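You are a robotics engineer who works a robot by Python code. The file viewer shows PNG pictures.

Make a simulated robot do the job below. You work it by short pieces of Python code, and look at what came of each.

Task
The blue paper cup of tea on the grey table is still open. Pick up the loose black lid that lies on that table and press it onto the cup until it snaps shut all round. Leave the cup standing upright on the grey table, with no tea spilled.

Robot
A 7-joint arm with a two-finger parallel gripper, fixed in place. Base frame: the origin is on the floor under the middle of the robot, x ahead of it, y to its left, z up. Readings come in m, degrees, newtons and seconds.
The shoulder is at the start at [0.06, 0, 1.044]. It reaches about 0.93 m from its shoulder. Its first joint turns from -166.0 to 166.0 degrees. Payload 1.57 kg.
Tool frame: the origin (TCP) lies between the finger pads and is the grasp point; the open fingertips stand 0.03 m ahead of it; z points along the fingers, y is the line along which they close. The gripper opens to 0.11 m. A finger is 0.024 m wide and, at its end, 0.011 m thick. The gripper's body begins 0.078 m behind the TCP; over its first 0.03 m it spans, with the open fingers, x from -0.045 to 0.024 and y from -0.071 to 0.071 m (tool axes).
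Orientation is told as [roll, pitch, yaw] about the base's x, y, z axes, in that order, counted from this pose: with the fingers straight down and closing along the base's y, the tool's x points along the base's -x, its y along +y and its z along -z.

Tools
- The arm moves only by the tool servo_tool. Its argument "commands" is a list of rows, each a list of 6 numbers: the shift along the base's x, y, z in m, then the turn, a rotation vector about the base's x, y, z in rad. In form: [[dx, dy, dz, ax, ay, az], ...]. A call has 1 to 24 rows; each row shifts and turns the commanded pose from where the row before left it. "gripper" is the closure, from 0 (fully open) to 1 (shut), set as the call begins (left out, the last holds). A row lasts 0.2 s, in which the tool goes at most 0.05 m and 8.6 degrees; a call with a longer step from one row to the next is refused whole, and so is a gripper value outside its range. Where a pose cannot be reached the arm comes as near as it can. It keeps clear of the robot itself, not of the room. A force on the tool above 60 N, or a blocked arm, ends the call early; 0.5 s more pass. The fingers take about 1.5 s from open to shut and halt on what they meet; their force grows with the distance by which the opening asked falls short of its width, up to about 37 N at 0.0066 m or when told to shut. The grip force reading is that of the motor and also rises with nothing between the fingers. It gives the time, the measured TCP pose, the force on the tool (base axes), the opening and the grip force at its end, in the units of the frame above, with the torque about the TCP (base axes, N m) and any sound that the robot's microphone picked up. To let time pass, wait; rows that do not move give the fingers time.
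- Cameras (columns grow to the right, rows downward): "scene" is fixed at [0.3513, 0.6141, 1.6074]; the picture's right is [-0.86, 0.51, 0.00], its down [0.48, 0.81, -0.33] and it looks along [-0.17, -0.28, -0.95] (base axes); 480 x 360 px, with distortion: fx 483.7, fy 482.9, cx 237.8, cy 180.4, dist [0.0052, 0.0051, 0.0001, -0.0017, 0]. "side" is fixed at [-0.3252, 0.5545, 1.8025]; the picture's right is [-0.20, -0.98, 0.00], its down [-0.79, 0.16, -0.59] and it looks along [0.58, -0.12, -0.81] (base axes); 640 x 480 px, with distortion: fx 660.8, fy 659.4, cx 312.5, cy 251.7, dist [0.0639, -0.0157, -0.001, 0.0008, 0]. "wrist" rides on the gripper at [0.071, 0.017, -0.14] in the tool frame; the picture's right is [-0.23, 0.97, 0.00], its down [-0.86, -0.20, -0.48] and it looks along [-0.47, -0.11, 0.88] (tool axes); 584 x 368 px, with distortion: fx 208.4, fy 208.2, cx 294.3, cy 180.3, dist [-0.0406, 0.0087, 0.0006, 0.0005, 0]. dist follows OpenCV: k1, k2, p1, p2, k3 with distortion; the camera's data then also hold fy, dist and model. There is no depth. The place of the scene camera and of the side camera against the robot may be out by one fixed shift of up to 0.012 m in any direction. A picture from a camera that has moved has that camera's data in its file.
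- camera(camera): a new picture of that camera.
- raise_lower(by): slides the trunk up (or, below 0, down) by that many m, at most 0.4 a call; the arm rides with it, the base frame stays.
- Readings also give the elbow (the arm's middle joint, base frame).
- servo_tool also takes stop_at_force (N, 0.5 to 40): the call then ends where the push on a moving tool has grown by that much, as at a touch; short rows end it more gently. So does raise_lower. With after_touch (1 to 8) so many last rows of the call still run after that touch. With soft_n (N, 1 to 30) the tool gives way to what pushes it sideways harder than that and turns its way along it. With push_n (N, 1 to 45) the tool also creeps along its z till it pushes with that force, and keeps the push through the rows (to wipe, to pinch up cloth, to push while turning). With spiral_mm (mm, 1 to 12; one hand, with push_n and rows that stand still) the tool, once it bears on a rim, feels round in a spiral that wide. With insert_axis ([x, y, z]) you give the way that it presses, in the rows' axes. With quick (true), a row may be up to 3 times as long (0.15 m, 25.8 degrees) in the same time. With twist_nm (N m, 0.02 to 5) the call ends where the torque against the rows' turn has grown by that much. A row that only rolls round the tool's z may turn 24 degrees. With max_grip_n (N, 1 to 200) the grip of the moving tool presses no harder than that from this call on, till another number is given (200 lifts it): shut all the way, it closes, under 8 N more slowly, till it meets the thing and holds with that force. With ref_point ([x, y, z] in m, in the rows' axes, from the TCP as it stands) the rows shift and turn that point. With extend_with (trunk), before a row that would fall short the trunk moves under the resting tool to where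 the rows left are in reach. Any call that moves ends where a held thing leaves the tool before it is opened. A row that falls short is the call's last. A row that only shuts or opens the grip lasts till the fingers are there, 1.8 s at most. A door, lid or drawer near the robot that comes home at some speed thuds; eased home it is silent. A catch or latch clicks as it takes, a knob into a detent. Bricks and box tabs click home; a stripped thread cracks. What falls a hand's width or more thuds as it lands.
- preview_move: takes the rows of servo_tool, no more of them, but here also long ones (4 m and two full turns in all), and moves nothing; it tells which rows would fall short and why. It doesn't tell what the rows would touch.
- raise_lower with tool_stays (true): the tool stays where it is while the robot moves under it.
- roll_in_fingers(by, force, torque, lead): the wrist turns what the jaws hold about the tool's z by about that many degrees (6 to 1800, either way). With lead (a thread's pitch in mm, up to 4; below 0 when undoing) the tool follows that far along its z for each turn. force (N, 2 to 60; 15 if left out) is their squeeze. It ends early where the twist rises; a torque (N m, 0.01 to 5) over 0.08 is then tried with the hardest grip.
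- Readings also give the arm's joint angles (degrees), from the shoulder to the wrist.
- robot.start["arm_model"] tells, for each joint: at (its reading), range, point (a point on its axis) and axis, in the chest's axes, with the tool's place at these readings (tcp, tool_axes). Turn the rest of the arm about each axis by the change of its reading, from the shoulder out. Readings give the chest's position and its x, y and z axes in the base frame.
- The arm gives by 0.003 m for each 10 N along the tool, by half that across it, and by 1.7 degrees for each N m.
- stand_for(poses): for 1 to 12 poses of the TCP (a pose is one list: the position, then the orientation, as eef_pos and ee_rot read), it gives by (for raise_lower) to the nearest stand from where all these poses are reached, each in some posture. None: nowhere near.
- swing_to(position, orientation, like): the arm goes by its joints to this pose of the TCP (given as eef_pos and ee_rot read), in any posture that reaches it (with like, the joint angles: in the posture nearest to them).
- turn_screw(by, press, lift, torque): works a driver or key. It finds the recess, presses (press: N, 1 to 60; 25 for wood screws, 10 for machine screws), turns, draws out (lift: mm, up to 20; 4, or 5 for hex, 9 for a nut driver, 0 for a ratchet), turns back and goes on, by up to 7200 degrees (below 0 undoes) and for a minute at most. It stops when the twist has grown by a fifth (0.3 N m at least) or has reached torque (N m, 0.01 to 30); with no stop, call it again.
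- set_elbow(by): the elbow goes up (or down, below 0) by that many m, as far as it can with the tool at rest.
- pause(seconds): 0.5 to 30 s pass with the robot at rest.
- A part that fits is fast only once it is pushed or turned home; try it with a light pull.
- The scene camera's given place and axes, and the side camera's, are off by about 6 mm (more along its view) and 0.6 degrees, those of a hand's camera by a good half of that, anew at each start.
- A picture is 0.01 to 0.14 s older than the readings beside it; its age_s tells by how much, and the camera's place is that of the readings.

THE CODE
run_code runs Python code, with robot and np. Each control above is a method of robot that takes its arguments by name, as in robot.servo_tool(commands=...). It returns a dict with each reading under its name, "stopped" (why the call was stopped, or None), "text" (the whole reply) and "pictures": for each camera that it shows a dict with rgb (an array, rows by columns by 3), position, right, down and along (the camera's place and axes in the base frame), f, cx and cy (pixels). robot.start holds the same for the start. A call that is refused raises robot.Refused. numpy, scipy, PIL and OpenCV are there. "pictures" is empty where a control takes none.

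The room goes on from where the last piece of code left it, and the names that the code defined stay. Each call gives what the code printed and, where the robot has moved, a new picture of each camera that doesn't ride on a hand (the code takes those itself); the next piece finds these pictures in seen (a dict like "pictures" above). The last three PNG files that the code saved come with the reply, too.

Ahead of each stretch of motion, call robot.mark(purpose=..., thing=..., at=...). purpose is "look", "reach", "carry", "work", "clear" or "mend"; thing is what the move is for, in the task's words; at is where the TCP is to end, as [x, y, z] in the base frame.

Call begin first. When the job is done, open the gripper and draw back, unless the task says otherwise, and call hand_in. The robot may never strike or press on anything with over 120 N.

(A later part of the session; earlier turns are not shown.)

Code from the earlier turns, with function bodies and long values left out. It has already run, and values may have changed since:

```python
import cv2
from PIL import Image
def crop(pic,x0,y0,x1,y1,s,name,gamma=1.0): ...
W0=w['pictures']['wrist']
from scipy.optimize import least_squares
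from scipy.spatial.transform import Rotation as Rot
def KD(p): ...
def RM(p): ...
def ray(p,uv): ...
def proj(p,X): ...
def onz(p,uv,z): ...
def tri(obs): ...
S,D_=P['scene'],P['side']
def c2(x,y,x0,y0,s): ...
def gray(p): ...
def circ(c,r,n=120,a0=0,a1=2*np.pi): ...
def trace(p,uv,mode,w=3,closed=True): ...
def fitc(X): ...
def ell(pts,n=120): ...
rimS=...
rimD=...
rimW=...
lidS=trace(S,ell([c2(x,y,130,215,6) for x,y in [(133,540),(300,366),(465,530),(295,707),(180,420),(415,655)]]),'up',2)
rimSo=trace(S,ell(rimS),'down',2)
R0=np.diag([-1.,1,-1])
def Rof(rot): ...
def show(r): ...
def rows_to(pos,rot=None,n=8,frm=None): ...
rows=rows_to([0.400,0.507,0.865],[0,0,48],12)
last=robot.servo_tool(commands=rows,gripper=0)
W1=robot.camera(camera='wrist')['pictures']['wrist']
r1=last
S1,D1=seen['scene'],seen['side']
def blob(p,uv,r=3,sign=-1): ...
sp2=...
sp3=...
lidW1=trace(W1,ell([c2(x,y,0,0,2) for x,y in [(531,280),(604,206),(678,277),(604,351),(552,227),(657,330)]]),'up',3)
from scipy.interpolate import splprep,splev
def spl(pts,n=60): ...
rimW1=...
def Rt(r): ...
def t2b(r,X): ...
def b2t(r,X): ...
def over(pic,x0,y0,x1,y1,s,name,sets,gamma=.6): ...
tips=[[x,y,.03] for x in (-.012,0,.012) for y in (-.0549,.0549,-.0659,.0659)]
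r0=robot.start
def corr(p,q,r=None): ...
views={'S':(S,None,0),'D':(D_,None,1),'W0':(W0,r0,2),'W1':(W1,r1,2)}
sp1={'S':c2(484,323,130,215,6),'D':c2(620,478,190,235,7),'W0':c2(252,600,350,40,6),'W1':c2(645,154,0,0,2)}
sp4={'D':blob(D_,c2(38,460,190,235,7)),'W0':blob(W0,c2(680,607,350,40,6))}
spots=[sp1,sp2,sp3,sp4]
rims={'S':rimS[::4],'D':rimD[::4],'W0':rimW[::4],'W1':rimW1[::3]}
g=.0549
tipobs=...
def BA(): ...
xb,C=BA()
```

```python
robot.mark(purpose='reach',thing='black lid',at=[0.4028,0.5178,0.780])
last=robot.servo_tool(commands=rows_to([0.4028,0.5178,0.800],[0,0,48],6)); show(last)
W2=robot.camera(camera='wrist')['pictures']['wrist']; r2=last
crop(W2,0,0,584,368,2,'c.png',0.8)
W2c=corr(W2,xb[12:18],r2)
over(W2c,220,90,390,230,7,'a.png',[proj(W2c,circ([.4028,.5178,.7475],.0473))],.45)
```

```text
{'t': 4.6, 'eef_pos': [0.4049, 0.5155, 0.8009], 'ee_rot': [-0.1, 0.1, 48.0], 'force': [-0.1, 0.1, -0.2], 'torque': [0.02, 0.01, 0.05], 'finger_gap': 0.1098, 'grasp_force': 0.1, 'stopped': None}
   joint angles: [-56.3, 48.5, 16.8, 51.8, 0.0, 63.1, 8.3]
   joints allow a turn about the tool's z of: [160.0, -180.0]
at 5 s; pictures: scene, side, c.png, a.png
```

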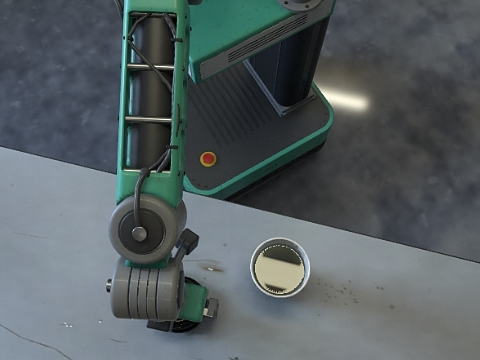

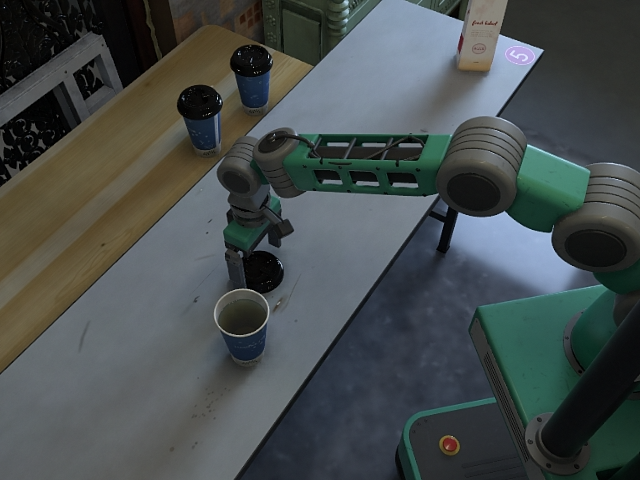

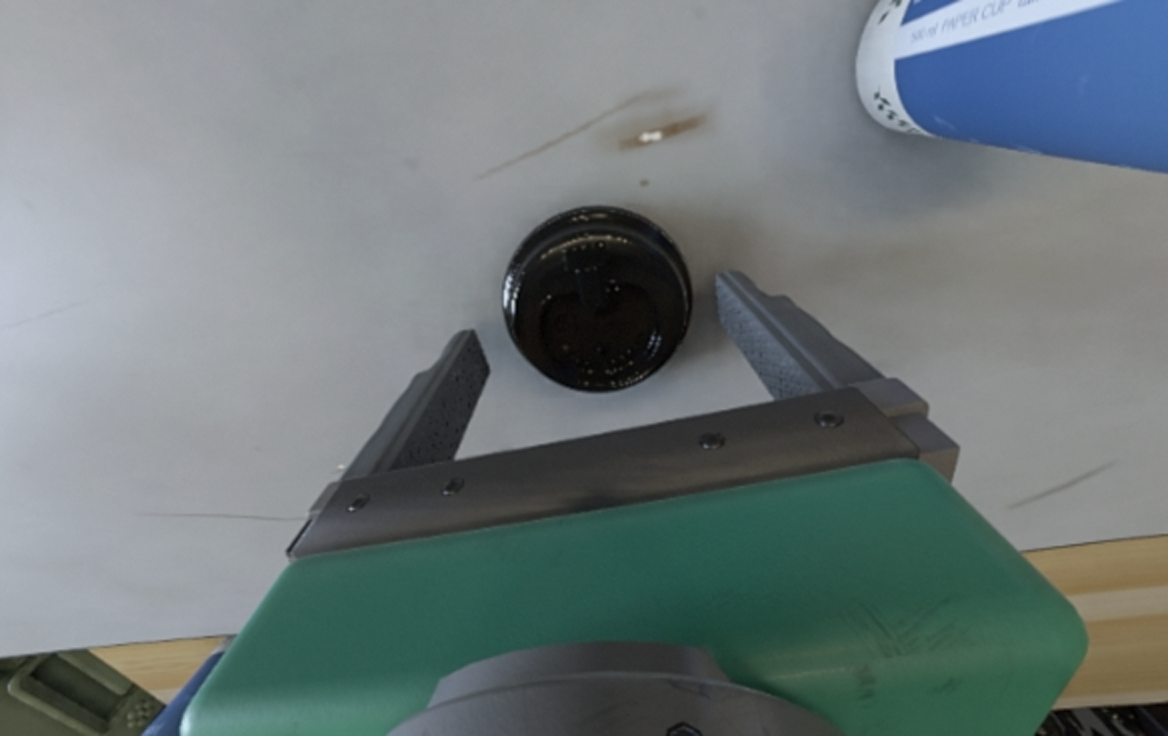

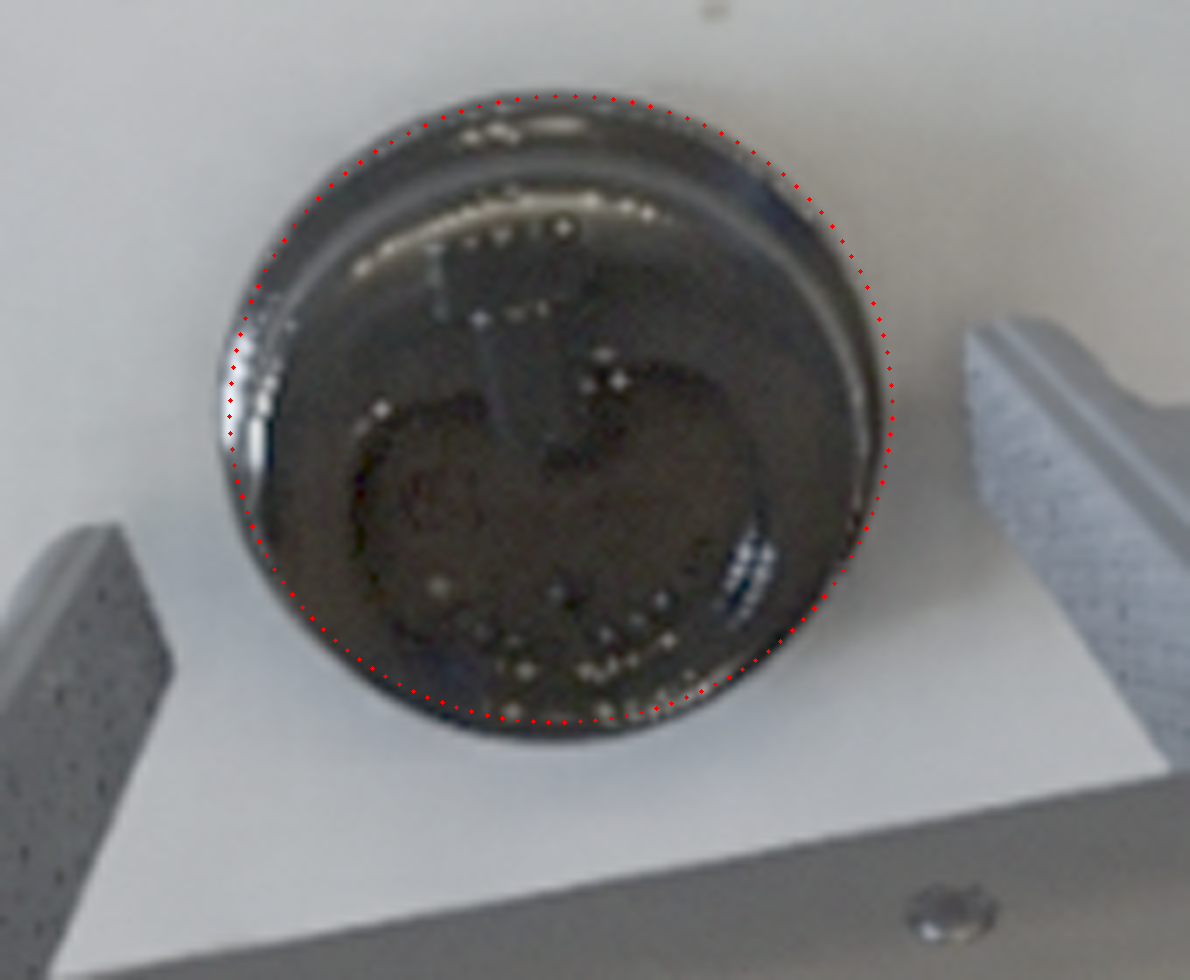

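```python
S2,D2=seen['scene'],seen['side']
views['W2']=(W2,r2,2)
sp1['W2']=c2(650,136.5,0,0,2); sp3['W2']=blob(W2,c2(644,183,0,0,2),4)
sp5={'W1':blob(W1,c2(465,175,0,0,2),4),'W2':blob(W2,c2(411,163,0,0,2),5)}
print(sp5)
spots=[sp1,sp2,sp3,sp4]
xb,C=BA()
lidW2=trace(W2,ell([c2(x,y,220,90,7) for x,y in [(218,410),(560,91),(886,415),(560,745),(310,185),(790,640)]]),'up',2)
for dz in (0,.004,.008):
    print(dz,fitc(onz(C['W2'],lidW2,xb[18]+dz)),fitc(onz(C['W1'],lidW1,xb[18]+dz)),fitc(onz(C['S'],lidS,xb[18]+dz)))
for sp in spots+[sp5]: print(tri([(C[k],uv) for k,uv in sp.items()]))
over(D2,205,200,315,305,9,'b.png',[proj(C['D'],t2b(r2,tips))]+[proj(C['D'],circ([.4028,.5178,xb[18]+h],rr,50)) for h,rr in ((0,.0473),(.008,.045),(.018,.038))],.5)
```

```text
{'W1': array([232.2095,  86.7543]), 'W2': array([205.4883,  81.5138])}
cost 20.019173659196902 193
[[-0.0029  0.0065 -0.0021  0.0113 -0.005   0.0038]
 [ 0.0072  0.0036 -0.0015  0.0038  0.0037 -0.0037]
 [ 0.0039 -0.0004 -0.0031  0.0022  0.0028  0.0053]]
zt,cup,r,w [0.7473 0.2408 0.562  0.8835 0.0433 0.0109] [0.0012 0.0005 0.0005 0.0008 0.0001 0.0002]
0 (array([0.4037, 0.5179, 0.0486]), np.float64(0.00036613097458748287)) (array([0.4037, 0.518 , 0.0484]), np.float64(0.0003037232687331075)) (array([0.4031, 0.5176, 0.0476]), np.float64(0.0001246142778283145))
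0.004 (array([0.4025, 0.5169, 0.0476]), np.float64(0.00035800700503097263)) (array([0.4027, 0.5172, 0.0476]), np.float64(0.0002998102753330144)) (array([0.4029, 0.5181, 0.0474]), np.float64(0.00012388809996512207))
0.008 (array([0.4013, 0.516 , 0.0466]), np.float64(0.00034993052760459373)) (array([0.4017, 0.5163, 0.0469]), np.float64(0.00029651333175037195)) (array([0.4026, 0.5186, 0.0472]), np.float64(0.00012316228939715512))
(array([0.328 , 0.4923, 0.7475]), [array([-0.1,  0.2]), array([0.1, 0.1]), array([-0.1,  0.2]), array([ 0. , -0.1]), array([ 0.5, -0.2])])
(array([0.2847, 0.4679, 0.7472]), [array([0. , 0.1]), array([0., 0.]), array([ 0.1, -0. ]), array([-0.3, -0. ])])
(array([0.3443, 0.5012, 0.7474]), [array([ 0. , -0.1]), array([-0.1,  0. ]), array([-0.1,  0.1]), array([ 0., -0.]), array([0. , 0.1])])
(array([0.3652, 0.6439, 0.7472]), [array([-0.,  0.]), array([-0.,  0.])])
(array([0.3953, 0.4129, 0.7462]), [array([ 0. , -0.2]), array([-0. ,  0.2])])
at 5 s; pictures: b.png
```

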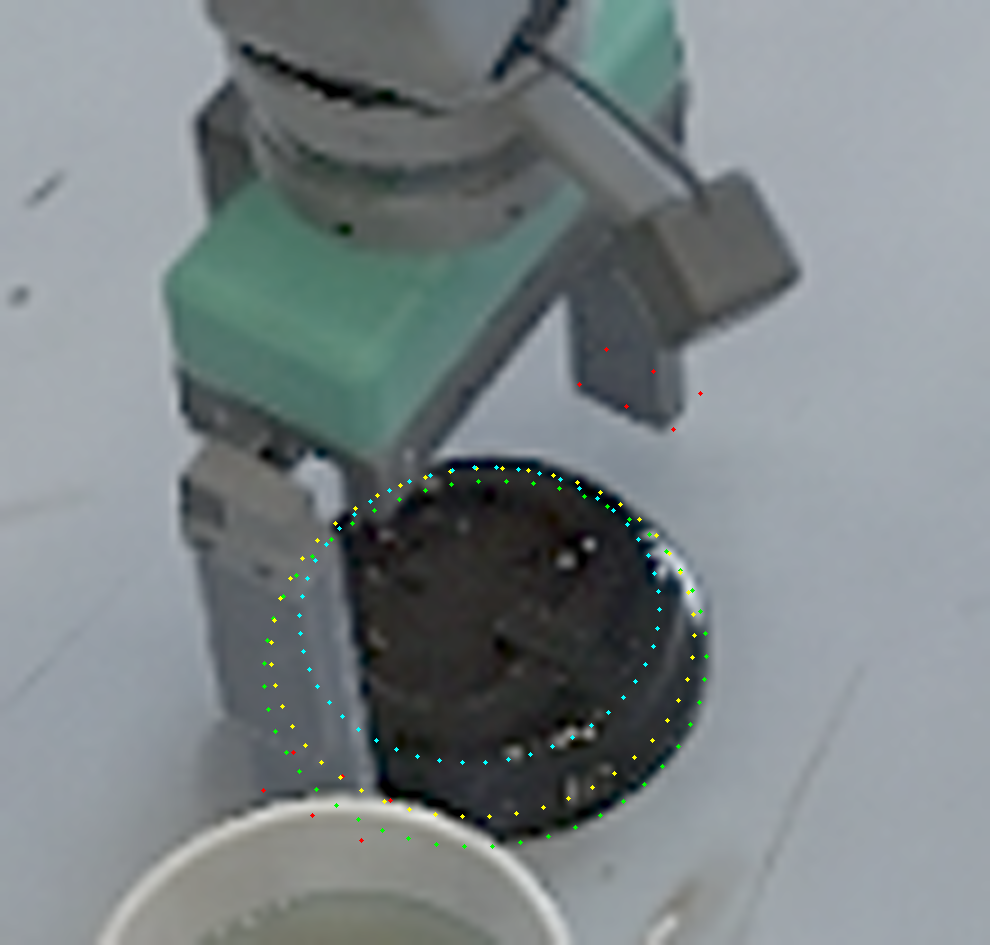

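```python
robot.mark(purpose='reach',thing='black lid',at=[0.4027,0.5172,0.779])
last=robot.servo_tool(commands=rows_to([0.4027,0.5172,0.779],None,5),stop_at_force=4); show(last)
W3=robot.camera(camera='wrist')['pictures']['wrist']; r3=last
crop(W3,210,90,400,240,6,'a.png',.5)
if last['stopped'] is None and abs(last['eef_pos'][2]-.779)<.0015:
    last=robot.servo_tool(commands=[[0]*6],gripper=1,max_grip_n=15); show(last)
    W4=robot.camera(camera='wrist')['pictures']['wrist']; r4=last
    crop(W4,210,90,400,240,6,'c.png',.5)
```

```text
{'t': 5.9, 'eef_pos': [0.4012, 0.5177, 0.7804], 'ee_rot': [-0.1, 0.0, 48.0], 'force': [-0.7, -0.9, 2.2], 'torque': [-0.05, -0.1, -0.03], 'finger_gap': 0.1097, 'grasp_force': 0.1, 'stopped': None}
   joint angles: [-56.6, 50.2, 17.4, 51.3, -0.1, 61.1, 8.7]
   joints allow a turn about the tool's z of: [160.0, -180.0]
{'t': 7.4, 'eef_pos': [0.401, 0.5177, 0.7804], 'ee_rot': [0.0, -0.1, 47.9], 'force': [1.2, -0.4, 4.5], 'torque': [-0.17, -0.06, 0.01], 'finger_gap': 0.0966, 'grasp_force': 14.4, 'stopped': None}
   mean force: [0.21, 0.22, 2.94]
   joint angles: [-56.6, 50.0, 17.5, 51.5, 0.0, 60.9, 8.7]
   joints allow a turn about the tool's z of: [160.0, -180.0]
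at 7 s; pictures: scene, side, a.png, c.png
```

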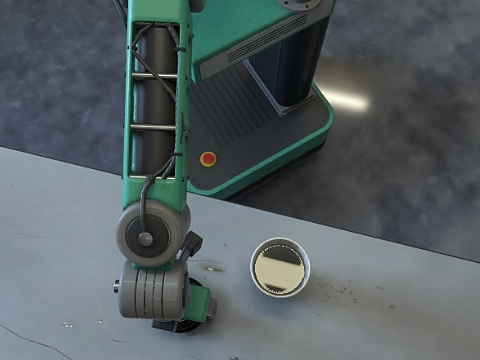

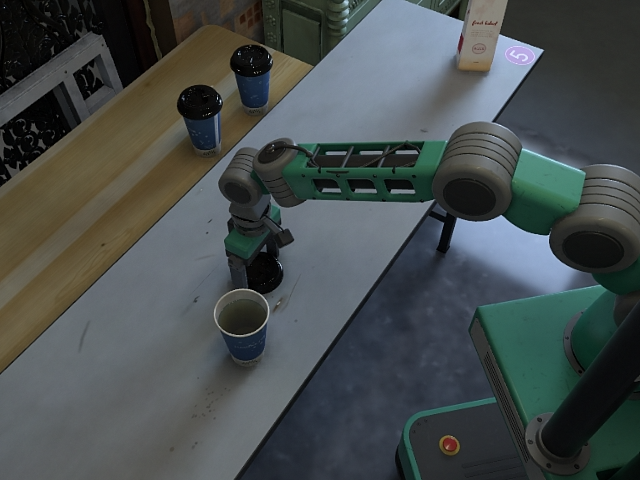

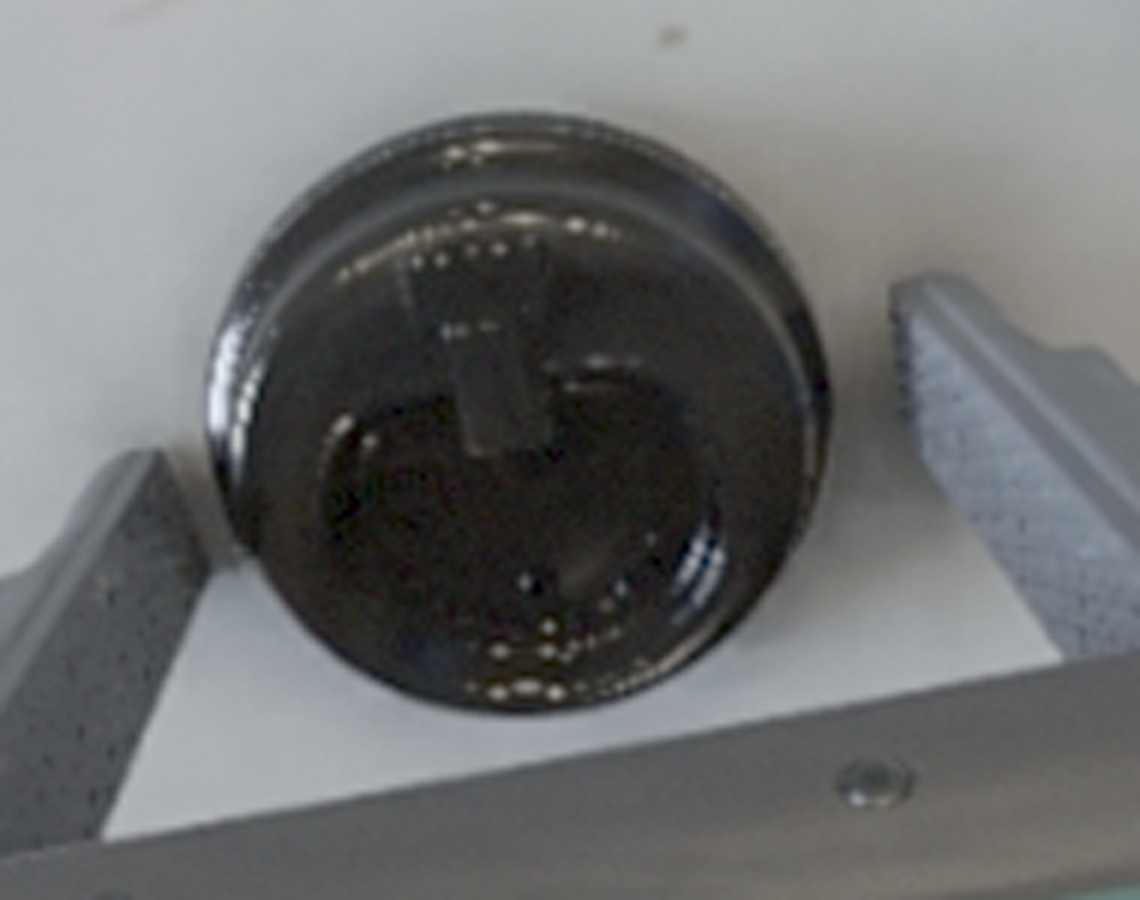

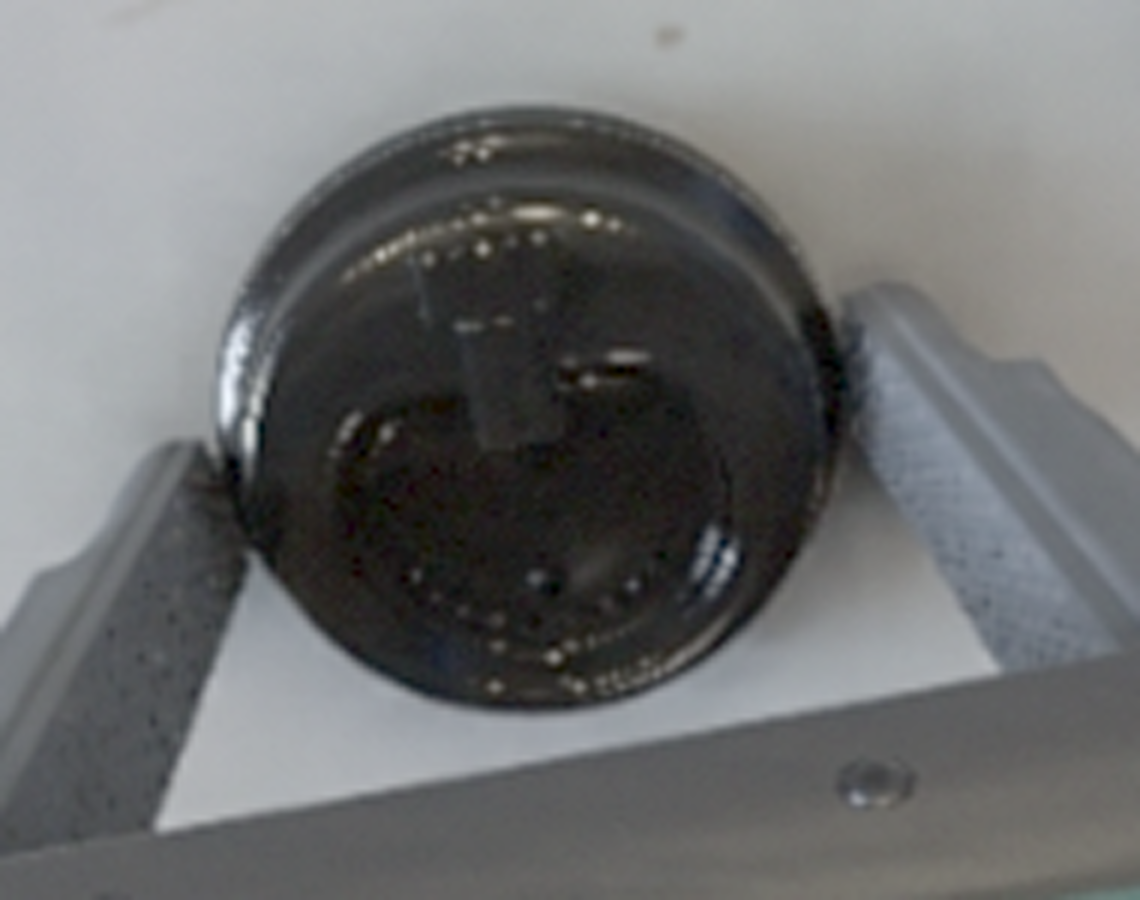

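```python
def bez(pts,n):
    pts=np.array(pts,float); t=np.linspace(0,1,400)[:,None]
    B=(1-t)**3*pts[0]+3*(1-t)**2*t*pts[1]+3*(1-t)*t*t*pts[2]+t**3*pts[3]
    L=np.r_[0,np.cumsum(np.linalg.norm(np.diff(B,axis=0),axis=1))]; s=np.linspace(0,1,n+1); s=(3*s**2-2*s**3)*L[-1]
    Q=np.array([np.interp(s,L,B[:,i]) for i in range(3)]).T
    return [[*map(float,d),0,0,0] for d in np.diff(Q,axis=0)],Q
p0=np.array(last['eef_pos'])
rows,Q=bez([p0,p0+[0,0,.13],[.39,.53,.96],[.315,.56,.96]],12)
print(np.c_[Q,np.hypot(Q[:,0]-.2408,Q[:,1]-.562)])
robot.mark(purpose='carry',thing='black lid',at=[0.241,0.562,0.925])
last=robot.servo_tool(commands=rows); show(last)
W5=robot.camera(camera='wrist')['pictures']['wrist']; r5=last
crop(W5,210,10,460,240,5,'c.png',.6)
```

```text
[[0.401  0.5177 0.7804 0.1662]
 [0.401  0.5177 0.785  0.1662]
 [0.4009 0.5178 0.7978 0.1661]
 [0.4006 0.5181 0.8171 0.1657]
 [0.3997 0.5189 0.8412 0.1647]
 [0.3976 0.5205 0.8685 0.1622]
 [0.393  0.5235 0.897  0.157 ]
 [0.3838 0.5289 0.924  0.1468]
 [0.368  0.537  0.9447 0.1296]
 [0.3484 0.546  0.9554 0.1088]
 [0.3311 0.5534 0.9591 0.0907]
 [0.3193 0.5583 0.9599 0.0786]
 [0.315  0.56   0.96   0.0742]]
{'t': 10.2, 'eef_pos': [0.3152, 0.562, 0.9595], 'ee_rot': [0.0, 0.1, 47.9], 'force': [-0.4, 0.0, 0.6], 'torque': [0.01, 0.01, 0.01], 'finger_gap': 0.0966, 'grasp_force': 13.8, 'stopped': None}
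   joint angles: [-65.6, 40.7, 10.1, 49.9, 0.4, 79.5, 17.3]
   joints allow a turn about the tool's z of: [150.0, -190.0]
at 10 s; pictures: scene, side, c.png
```

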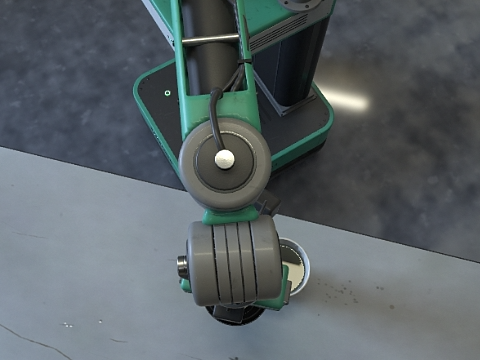

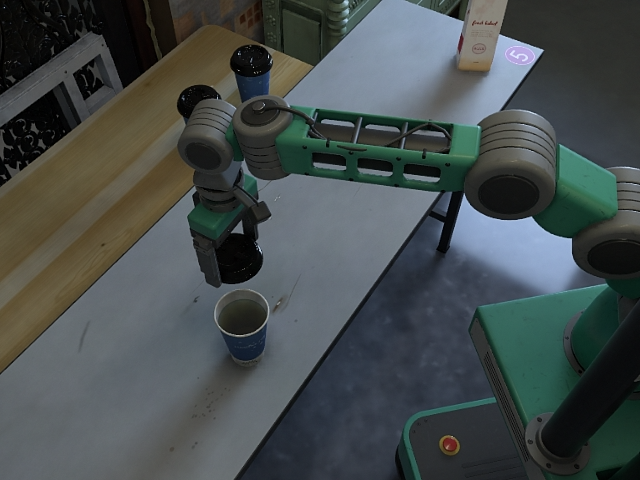

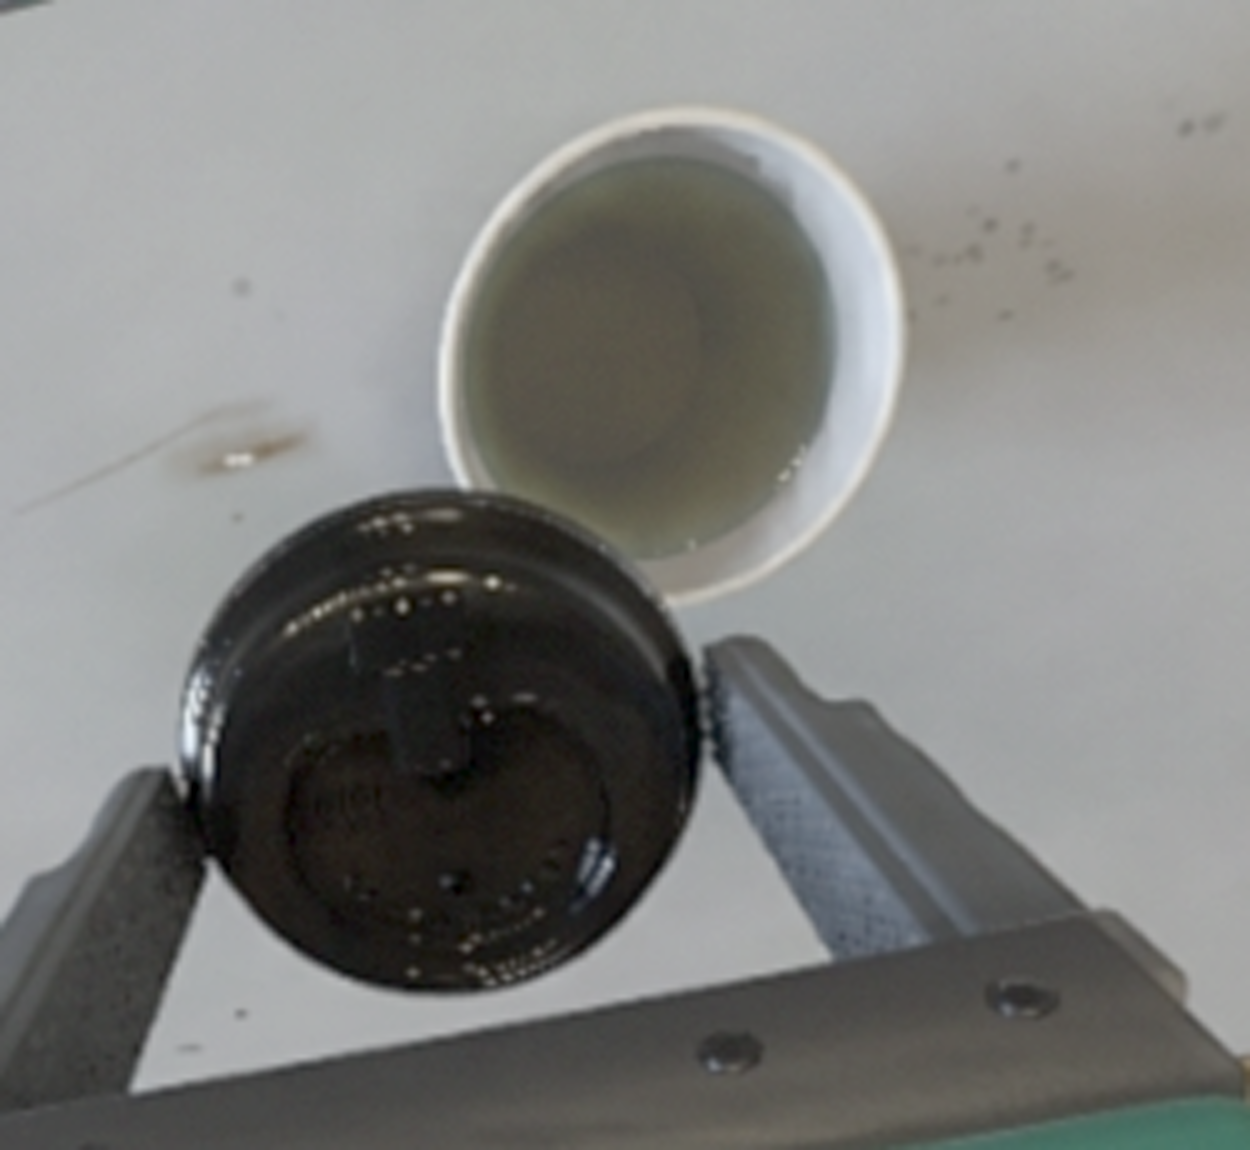

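```python
S5,D5=seen['scene'],seen['side']
W5c=corr(W5,xb[12:18],r5)
uv=proj(W5c,circ(xb[19:22],xb[22]))
t=trace(W5,uv,'ridge',3)
lc=c2(440,745,210,10,5)
rimW5=t[np.linalg.norm(t-lc,axis=1)>57]
print(fitc(onz(W5c,rimW5,xb[21])))
views['W5']=(W5,r5,2); views['W3']=(W3,r3,2)
rims['W5']=rimW5[::3]
sp1['W5']=c2(239,460,210,10,5); sp2['W5']=blob(W5,c2(241,287,210,10,5)); sp3['W5']=blob(W5,c2(238,517,210,10,5)); sp3['W3']=blob(W3,c2(672,37,210,90,6),4)
xb,C=BA()
# lid in hand
lidW5=trace(W5,ell([c2(x,y,210,10,5) for x,y in [(179,740),(440,488),(703,735),(445,996),(255,565),(630,920)]]),'up',2)
lidW4=trace(W4,ell(lidW5),'up',2)
C['W4']=corr(W4,xb[12:18],r4)
for nm,cam,r,uv in (('5',corr(W5,xb[12:18],r5),r5,lidW5),('4',C['W4'],r4,lidW4)):
    X=b2t(r,onz(cam,uv,r['eef_pos'][2]-.03))
    ang=np.degrees(np.arctan2(X[:,1],X[:,0])); o=np.argsort(ang)
    print(nm,fitc(X), fitc(X[abs(ang-13)<60]))
    print(np.c_[ang,1000*np.hypot(X[:,0],X[:,1])][o][::5].T.round(1))
over(D5,185,215,295,350,8,'b.png',[proj(C['D'],circ(np.array(r5['eef_pos'])-[0,0,.03],.0475,50)),proj(C['D'],circ(xb[19:22],xb[22],40))],.5)
over(S5,190,230,320,340,8,'a.png',[proj(C['S'],circ(np.array(r5['eef_pos'])-[0,0,.03],.0475,50)),proj(C['S'],circ(xb[19:22],xb[22],40))],.5)
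```

```text
(array([0.2403, 0.5615, 0.043 ]), np.float64(0.00010756527816584843))
cost 25.020220249310373 244
[[-0.0034  0.0067 -0.0027  0.0109 -0.0054  0.0045]
 [ 0.0071  0.0035 -0.0026  0.0033  0.0033 -0.0029]
 [ 0.0038 -0.0007 -0.0032  0.0017  0.0024  0.0039]]
zt,cup,r,w [0.7475 0.2407 0.5618 0.8834 0.0433 0.0109] [0.0011 0.0004 0.0004 0.0007 0.0001 0.0002]
5 (array([ 0.0014, -0.001 ,  0.0475]), np.float64(0.00047114911636663565)) (array([ 0.0032, -0.0006,  0.046 ]), np.float64(8.313978108689946e-05))
[[-178.4 -162.4 -146.4 -130.3 -114.1  -98.   -82.2  -66.9  -52.   -37.8  -24.2  -11.1    1.7   14.4   27.3   40.5   54.2   68.8   83.9   99.8  116.1
   132.6  149.1  165.5]
 [  49.6   49.7   49.7   49.3   48.1   47.9   47.8   49.    48.5   48.8   49.1   49.3   49.2   49.2   48.6   48.1   46.    46.6   45.7   45.6   45.7
    45.9   46.9   48.5]]
4 (array([0.0001, 0.0004, 0.0478]), np.float64(0.00032886684335789104)) (array([0.0017, 0.0007, 0.0465]), np.float64(7.12146748027831e-05))
[[-179.1 -163.4 -147.7 -131.6 -115.2  -98.8  -82.5  -66.8  -51.4  -36.8  -22.9   -9.5    3.5   16.4   29.4   42.8   56.6   71.    86.1  101.8  117.5
   133.5  149.4  165.3]
 [  51.2   51.2   50.7   49.2   47.5   47.3   46.5   47.7   46.9   47.5   47.8   48.    48.3   48.3   48.3   48.2   48.1   47.3   47.3   48.5   47.8
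    48.1   49.5   50.8]]
at 10 s; pictures: b.png, a.png
```

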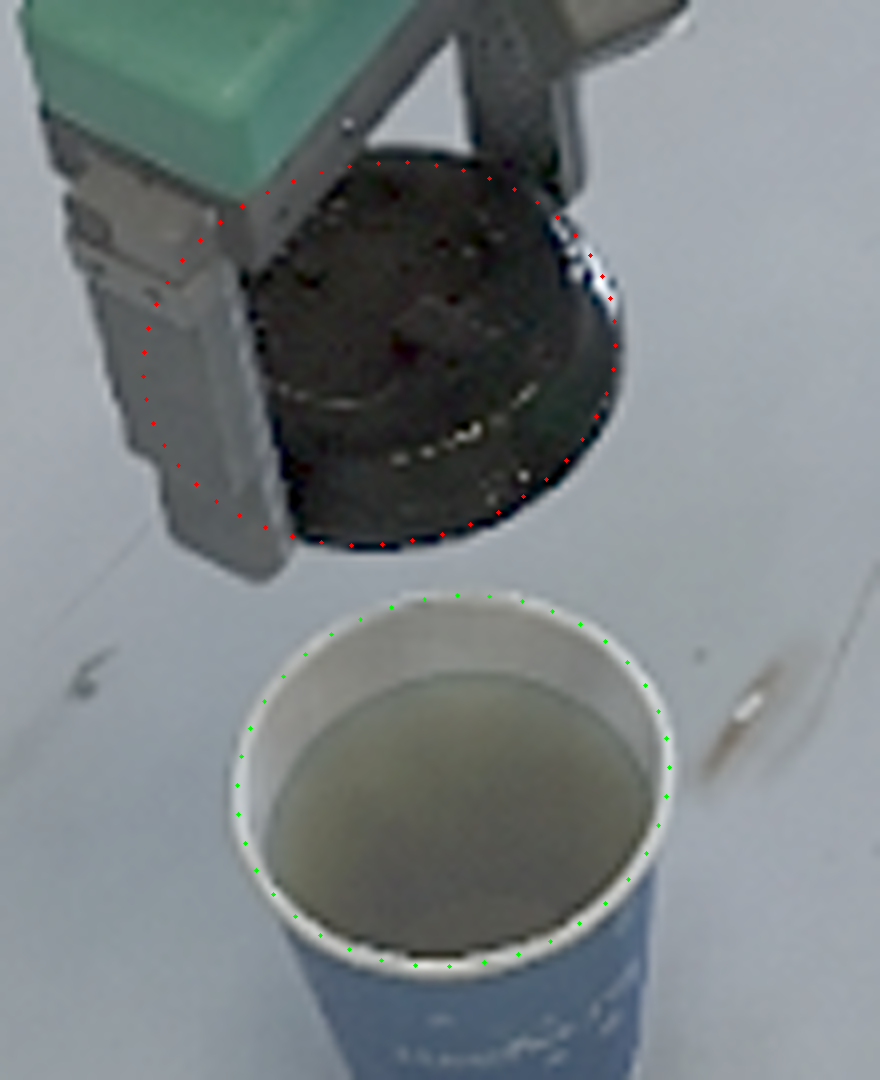

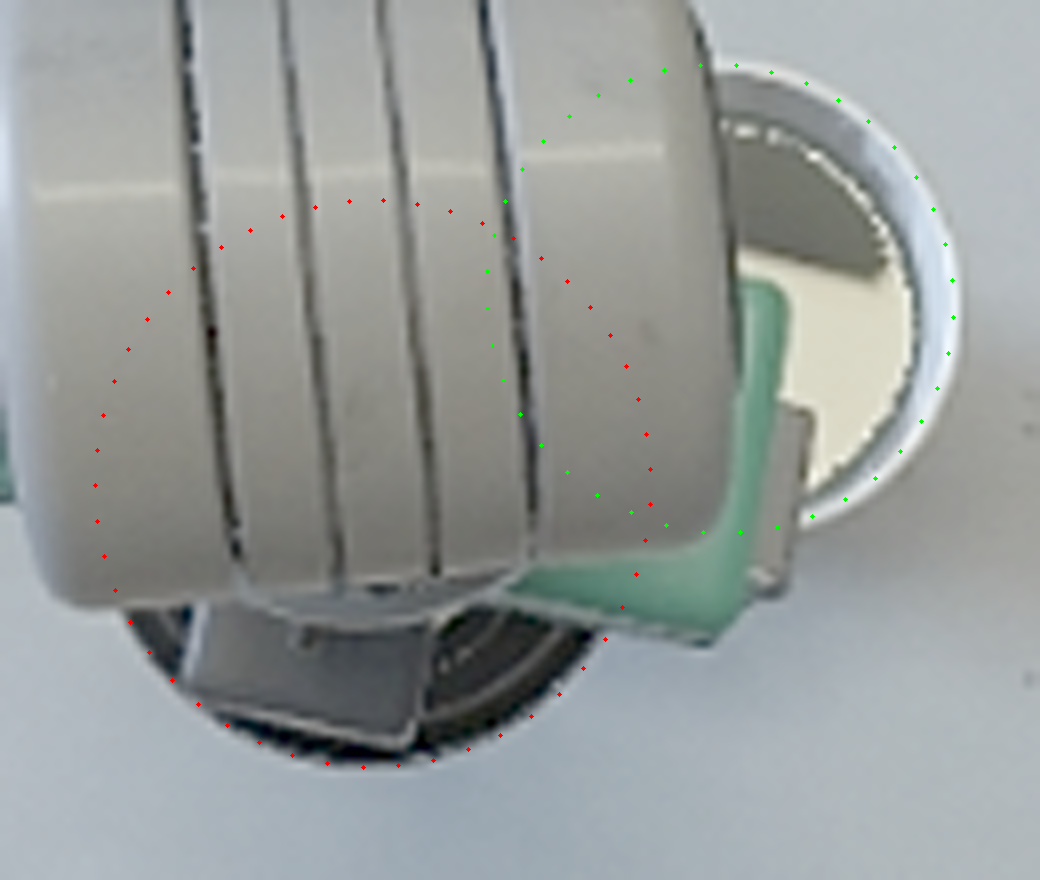

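```python
for W,r in ((W0,r0),(W1,r1),(W2,r2),(W3,r3),(W4,r4),(W5,r5)):
    print(b2t(r,W['position']), RM(W)[2]@Rt(r),RM(W)[0]@Rt(r))
print((lidW5.mean(0)-lidW4.mean(0)))
for i in range(3):
    w=robot.camera(camera='wrist'); print(w.keys(), w['pictures']['wrist']['position'])
am=robot.start['arm_model']
def fk(r):
    q=np.radians(np.array(r['joint angles'])-am['at']); p=np.array(am['tcp'])
    for i in range(6,-1,-1):
        p=Rot.from_rotvec(np.array(am['axis'][i])*q[i]).apply(p-am['point'][i])+am['point'][i]
    return np.array(r['chest position'])+p@np.array(r['chest axes'])
for r in (r0,r1,r2,r3,r4,r5): print(fk(r),r['eef_pos'],r['chest position'])
```

```text
[[ 0.0694  0.0163 -0.1407]] [-0.4653 -0.1098  0.8784] [-0.2265  0.974   0.0019]
[[ 0.0698  0.0154 -0.14  ]] [-0.4669 -0.1075  0.8778] [-0.2266  0.974  -0.0012]
[[ 0.07    0.0166 -0.1404]] [-0.467  -0.1082  0.8777] [-0.2278  0.9737 -0.0012]
[[ 0.0702  0.0162 -0.139 ]] [-0.4668 -0.1051  0.8781] [-0.2262  0.9741 -0.0038]
[[ 0.0705  0.0159 -0.1394]] [-0.467  -0.1088  0.8775] [-0.2268  0.9739  0.0001]
[[ 0.0712  0.015  -0.1386]] [-0.4659 -0.111   0.8779] [-0.2261  0.9741  0.0032]
[0.0792 0.224 ]
dict_keys(['stopped', 'text', 'taken', 'pictures']) [0.2565 0.5194 1.0982]
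dict_keys(['stopped', 'text', 'taken', 'pictures']) [0.2565 0.5194 1.0982]
dict_keys(['stopped', 'text', 'taken', 'pictures']) [0.2565 0.5194 1.0982]
[0.2271 0.3088 1.0272] [0.226, 0.3095, 1.0263] [-0.0, -0.0005, 1.0443]
[0.3997 0.5068 0.8642] [0.3994, 0.5076, 0.8649] [-0.0001, -0.0006, 1.0443]
[0.4042 0.5156 0.8011] [0.4049, 0.5155, 0.8009] [-0.0, -0.0004, 1.0443]
[0.4015 0.5179 0.7804] [0.4012, 0.5177, 0.7804] [-0.0, -0.0005, 1.0444]
[0.4015 0.5175 0.7805] [0.401, 0.5177, 0.7804] [-0.0001, -0.0006, 1.0443]
[0.3153 0.5605 0.9577] [0.3152, 0.562, 0.9595] [-0.0001, -0.0004, 1.0443]
at 10 s; pictures: none, as the robot has not moved
```

```python
camT=np.array([.0703,.0161,-.1398])
RcT=np.mean([RM(W)@Rt(r) for W,r in ((W0,r0),(W1,r1),(W2,r2),(W3,r3),(W4,r4),(W5,r5))],0)
def camTCP(W):
    M=RM(W).T@RcT
    return W['position']-M@camT
for W,r in ((W0,r0),(W1,r1),(W2,r2),(W3,r3),(W4,r4),(W5,r5)): print(camTCP(W)-fk(r))
p0=np.array([.3153,.5606,.958])
rows,Q=bez([p0,[.28,.5612,.958],[.2415,.5619,.955],[.2415,.5619,.923]],8)
robot.mark(purpose='carry',thing='black lid',at=[0.2415,0.5619,0.923])
last=robot.servo_tool(commands=rows); show(last)
W6=robot.camera(camera='wrist')['pictures']['wrist']; r6=last
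print(fk(r6),camTCP(W6))
W6c=corr(W6,xb[12:18],r6)
over(W6c,210,70,400,240,6,'c.png',[proj(W6c,circ(xb[19:22],.0448,60))],.6)
```

```text
[-0.0004  0.0007 -0.0001]
[0.0005 0.0009 0.0009]
[0.0005 0.0005 0.0005]
[-0.0007  0.0003 -0.0008]
[-0.0004 -0.0001 -0.0004]
[ 0.0003 -0.0003  0.0006]
{'t': 12.1, 'eef_pos': [0.2419, 0.5627, 0.923], 'ee_rot': [-0.1, 0.1, 47.8], 'force': [0.5, -0.3, -0.5], 'torque': [0.01, -0.01, 0.05], 'finger_gap': 0.0966, 'grasp_force': 13.6, 'stopped': None}
   joint angles: [-72.1, 33.8, 15.3, 59.4, 0.1, 71.6, 24.1]
   joints allow a turn about the tool's z of: [140.0, -190.0]
[0.2422 0.5627 0.9233] [0.2411 0.5636 0.9229]
at 12 s; pictures: scene, side, c.png
```

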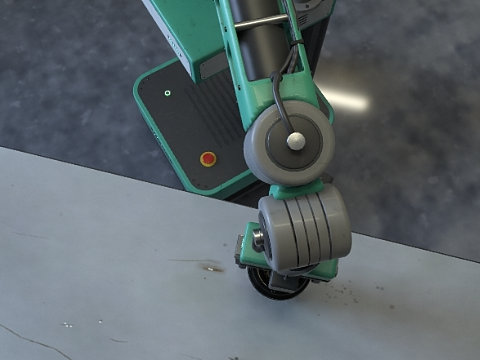

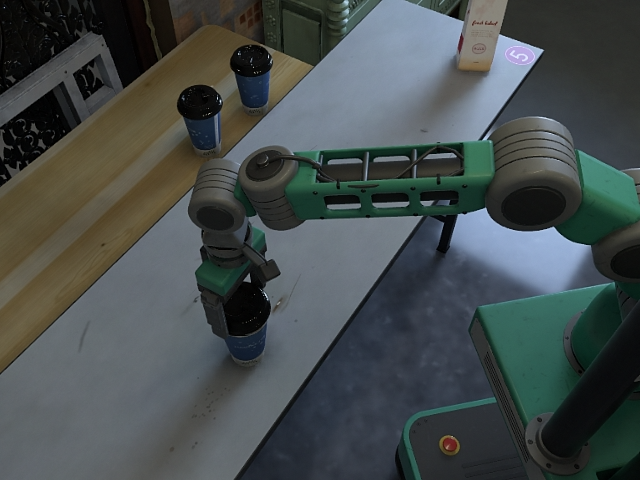

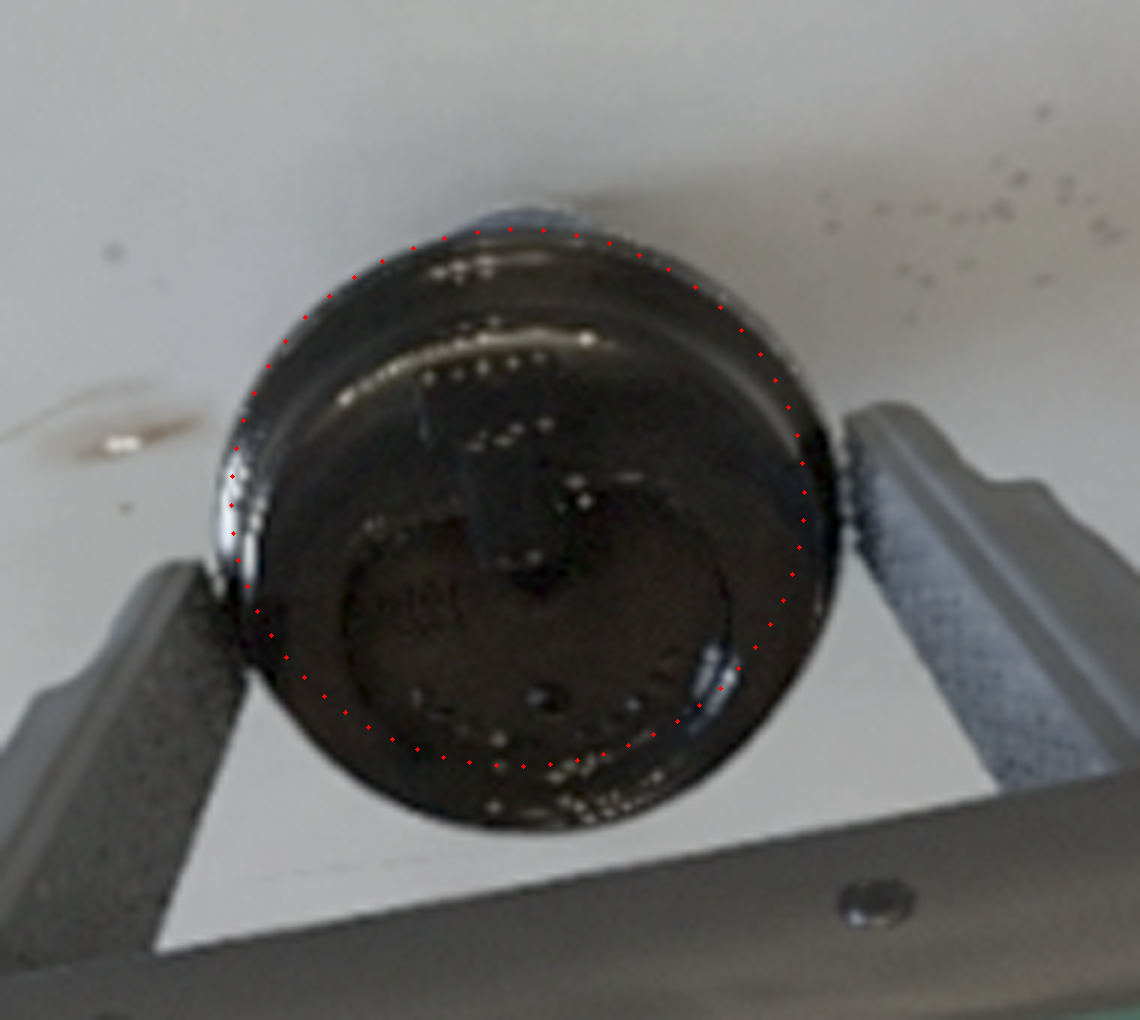

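```python
S6,D6=seen['scene'],seen['side']
def lidfit(pic,cam,c,a0,a1,rr=None,w=2,r0_=.0475):
    uv=proj(cam,circ(c,r0_,60,np.radians(a0),np.radians(a1)))
    t=trace(pic,uv,'up',w); X=onz(cam,t,c[2])
    if rr is None: return fitc(X),t
    r=least_squares(lambda a:np.hypot(X[:,0]-a[0],X[:,1]-a[1])-rr,c[:2],loss='cauchy',f_scale=.0004)
    return (r.x,np.median(abs(r.fun))),t
c=[.241,.5627,.894]
a,tS=lidfit(S6,C['S'],c,-15,125); print('scene',a, lidfit(S6,C['S'],c,-15,125,.0473)[0])
print('scene rim',fitc(onz(C['S'],rimS,xb[21])),fitc(onz(C['S'],rimSo,xb[21])),'lid on table',fitc(onz(C['S'],lidS,xb[18]+.002)))
a,tD=lidfit(D6,C['D'],c,215,290,.0473); print('side',a)
over(S6,235,230,325,315,11,'a.png',[tS,proj(C['S'],circ([.2407,.5618,.893],.0475,50))],.5)
over(D6,195,265,290,375,9,'b.png',[tD,proj(C['D'],circ([.2407,.5618,.893],.0475,50))],.5)
views['W6']=(W6,r6,2)
sp1['W6']=c2(121,443,210,70,6); sp2['W6']=blob(W6,c2(113,252,210,70,6)); sp3['W6']=blob(W6,c2(127,508,210,70,6))
sp6={'W5':blob(W5,c2(1013,165,210,10,5)),'W6':blob(W6,c2(1045,112,210,70,6))}
sp7={'W5':blob(W5,c2(1006,316,210,10,5)),'W6':blob(W6,c2(1045,279,210,70,6))}
sp8={'W5':blob(W5,c2(991,225,210,10,5),2),'W6':blob(W6,c2(1020,179,210,70,6),2)}
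spots=[sp1,sp2,sp3,sp4,sp6,sp7,sp8]
xb,C=BA()
lidW6=trace(W6,ell(lidW5),'up',2)
X=onz(C['W6'],lidW5,.893)-[*xb[19:21],0]
ang=np.degrees(np.arctan2(X[:,1],X[:,0])); o=np.argsort(ang)
print(np.c_[ang,1000*np.hypot(X[:,0],X[:,1])][o][::5].T.round(1))
```

```text
scene (array([0.243 , 0.5628, 0.0472]), np.float64(0.00016269789994082656)) (array([0.2429, 0.5627]), np.float64(0.00014557387870143754))
scene rim (array([0.2407, 0.5618, 0.0433]), np.float64(0.00011860274845859609)) (array([0.2407, 0.562 , 0.0445]), np.float64(0.00011044824546104642)) lid on table (array([0.4028, 0.5178, 0.0475]), np.float64(0.0001251944108432504))
side (array([0.2409, 0.5619]), np.float64(0.00022769638338461864))
cost 30.110342209803303 268
[[-0.0039  0.0066 -0.002   0.0113 -0.006   0.0047]
 [ 0.0068  0.0033 -0.0005  0.0037  0.0044 -0.003 ]
 [ 0.004  -0.0006 -0.0034  0.0033  0.0025  0.0038]]
zt,cup,r,w [0.7462 0.2404 0.562  0.883  0.0433 0.011 ] [0.001  0.0004 0.0004 0.0007 0.0001 0.0002]
[[-179.2 -165.4 -151.9 -138.4 -124.8 -110.8  -96.3  -81.2  -65.7  -49.6  -33.3  -17.2   -1.3   14.3   29.6   44.7   59.9   75.1   90.6  106.   121.5
   136.9  152.   166.6]
 [  47.2   46.9   46.6   46.6   46.3   46.3   46.1   45.9   44.5   46.2   47.6   48.1   50.3   51.9   52.8   52.9   52.6   51.    49.5   48.9   48.3
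    47.2   47.2   45.9]]
at 12 s; pictures: a.png, b.png
```

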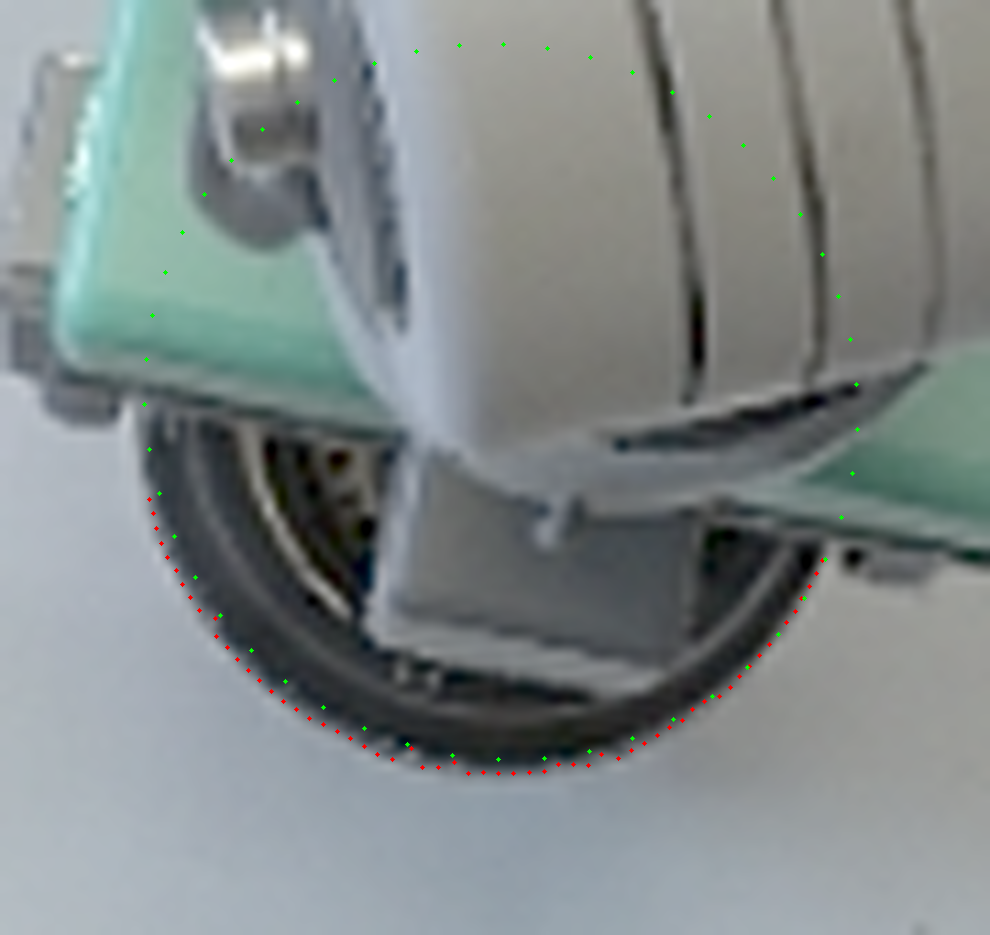

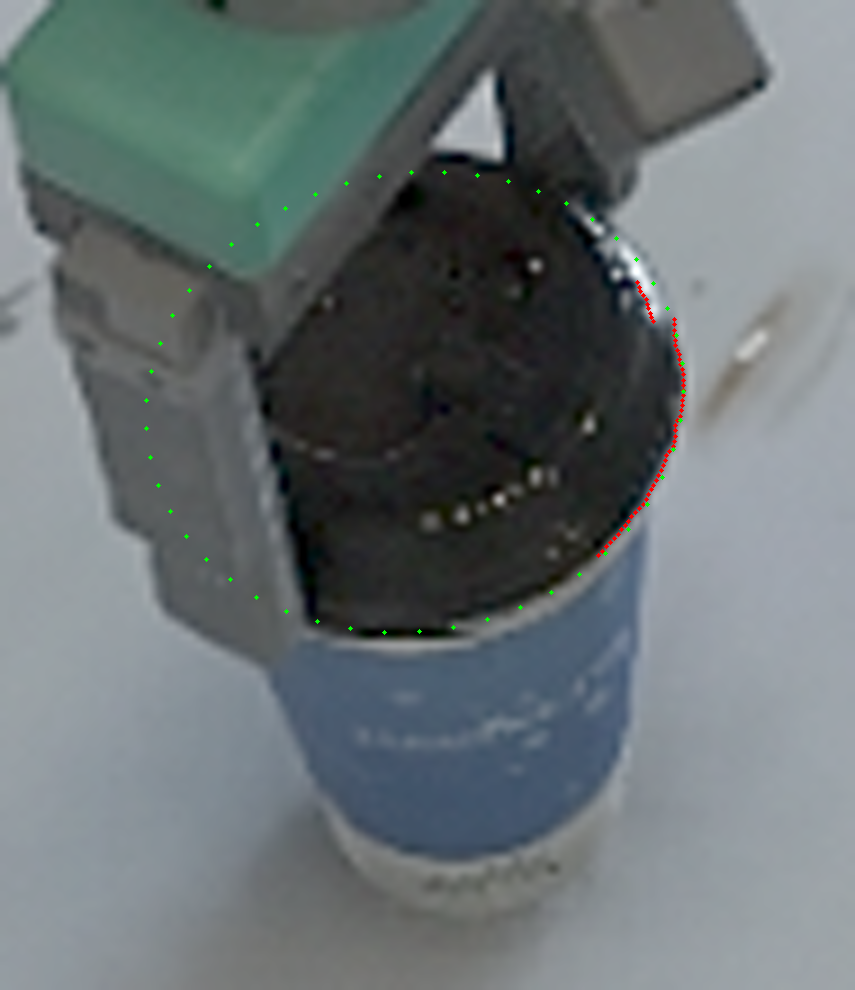

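```python
robot.mark(purpose='carry',thing='black lid',at=[0.2407,0.562,0.914])
rows=[[-.0008,-.0005,-.0012,0,0,0],[-.0005,-.0002,-.0015,0,0,0]]+[[0,0,-.0015,0,0,0]]*9
last=robot.servo_tool(commands=rows,stop_at_force=4); show(last)
W7=robot.camera(camera='wrist')['pictures']['wrist']; r7=last
print(fk(r7),camTCP(W7))
over(W7,210,70,400,240,6,'c.png',[lidW5[::3]],.6)
D7=robot.camera(camera='side')['pictures']['side']; S7=robot.camera(camera='scene')['pictures']['scene']
zz=r7['eef_pos'][2]-.03
over(S7,235,230,325,315,11,'a.png',[proj(C['S'],circ([*xb[19:21],zz],.0475,50))],.5)
over(D7,195,265,290,375,9,'b.png',[proj(C['D'],circ([*xb[19:21],zz],.0475,50))],.5)
```

```text
{'t': 14.6, 'eef_pos': [0.2403, 0.5636, 0.9127], 'ee_rot': [-0.1, 0.1, 47.8], 'force': [-0.7, -0.3, 1.5], 'torque': [0.01, -0.01, -0.02], 'finger_gap': 0.0965, 'grasp_force': 14.0, 'stopped': "stopped in row 10: the force on the tool changed by as much as was asked; the commanded pose now lies on the row's line, as far along as the tool got"}
   joint angles: [-72.2, 34.0, 15.9, 59.9, 0.1, 70.3, 24.2]
   joints allow a turn about the tool's z of: [140.0, -190.0]
   stopped in row 10: the force on the tool changed by as much as was asked; the commanded pose now lies on the row's line, as far along as the tool got
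[0.241  0.5624 0.9129] [0.2395 0.5624 0.9123]
at 15 s; pictures: scene, side, c.png, a.png, b.png
```

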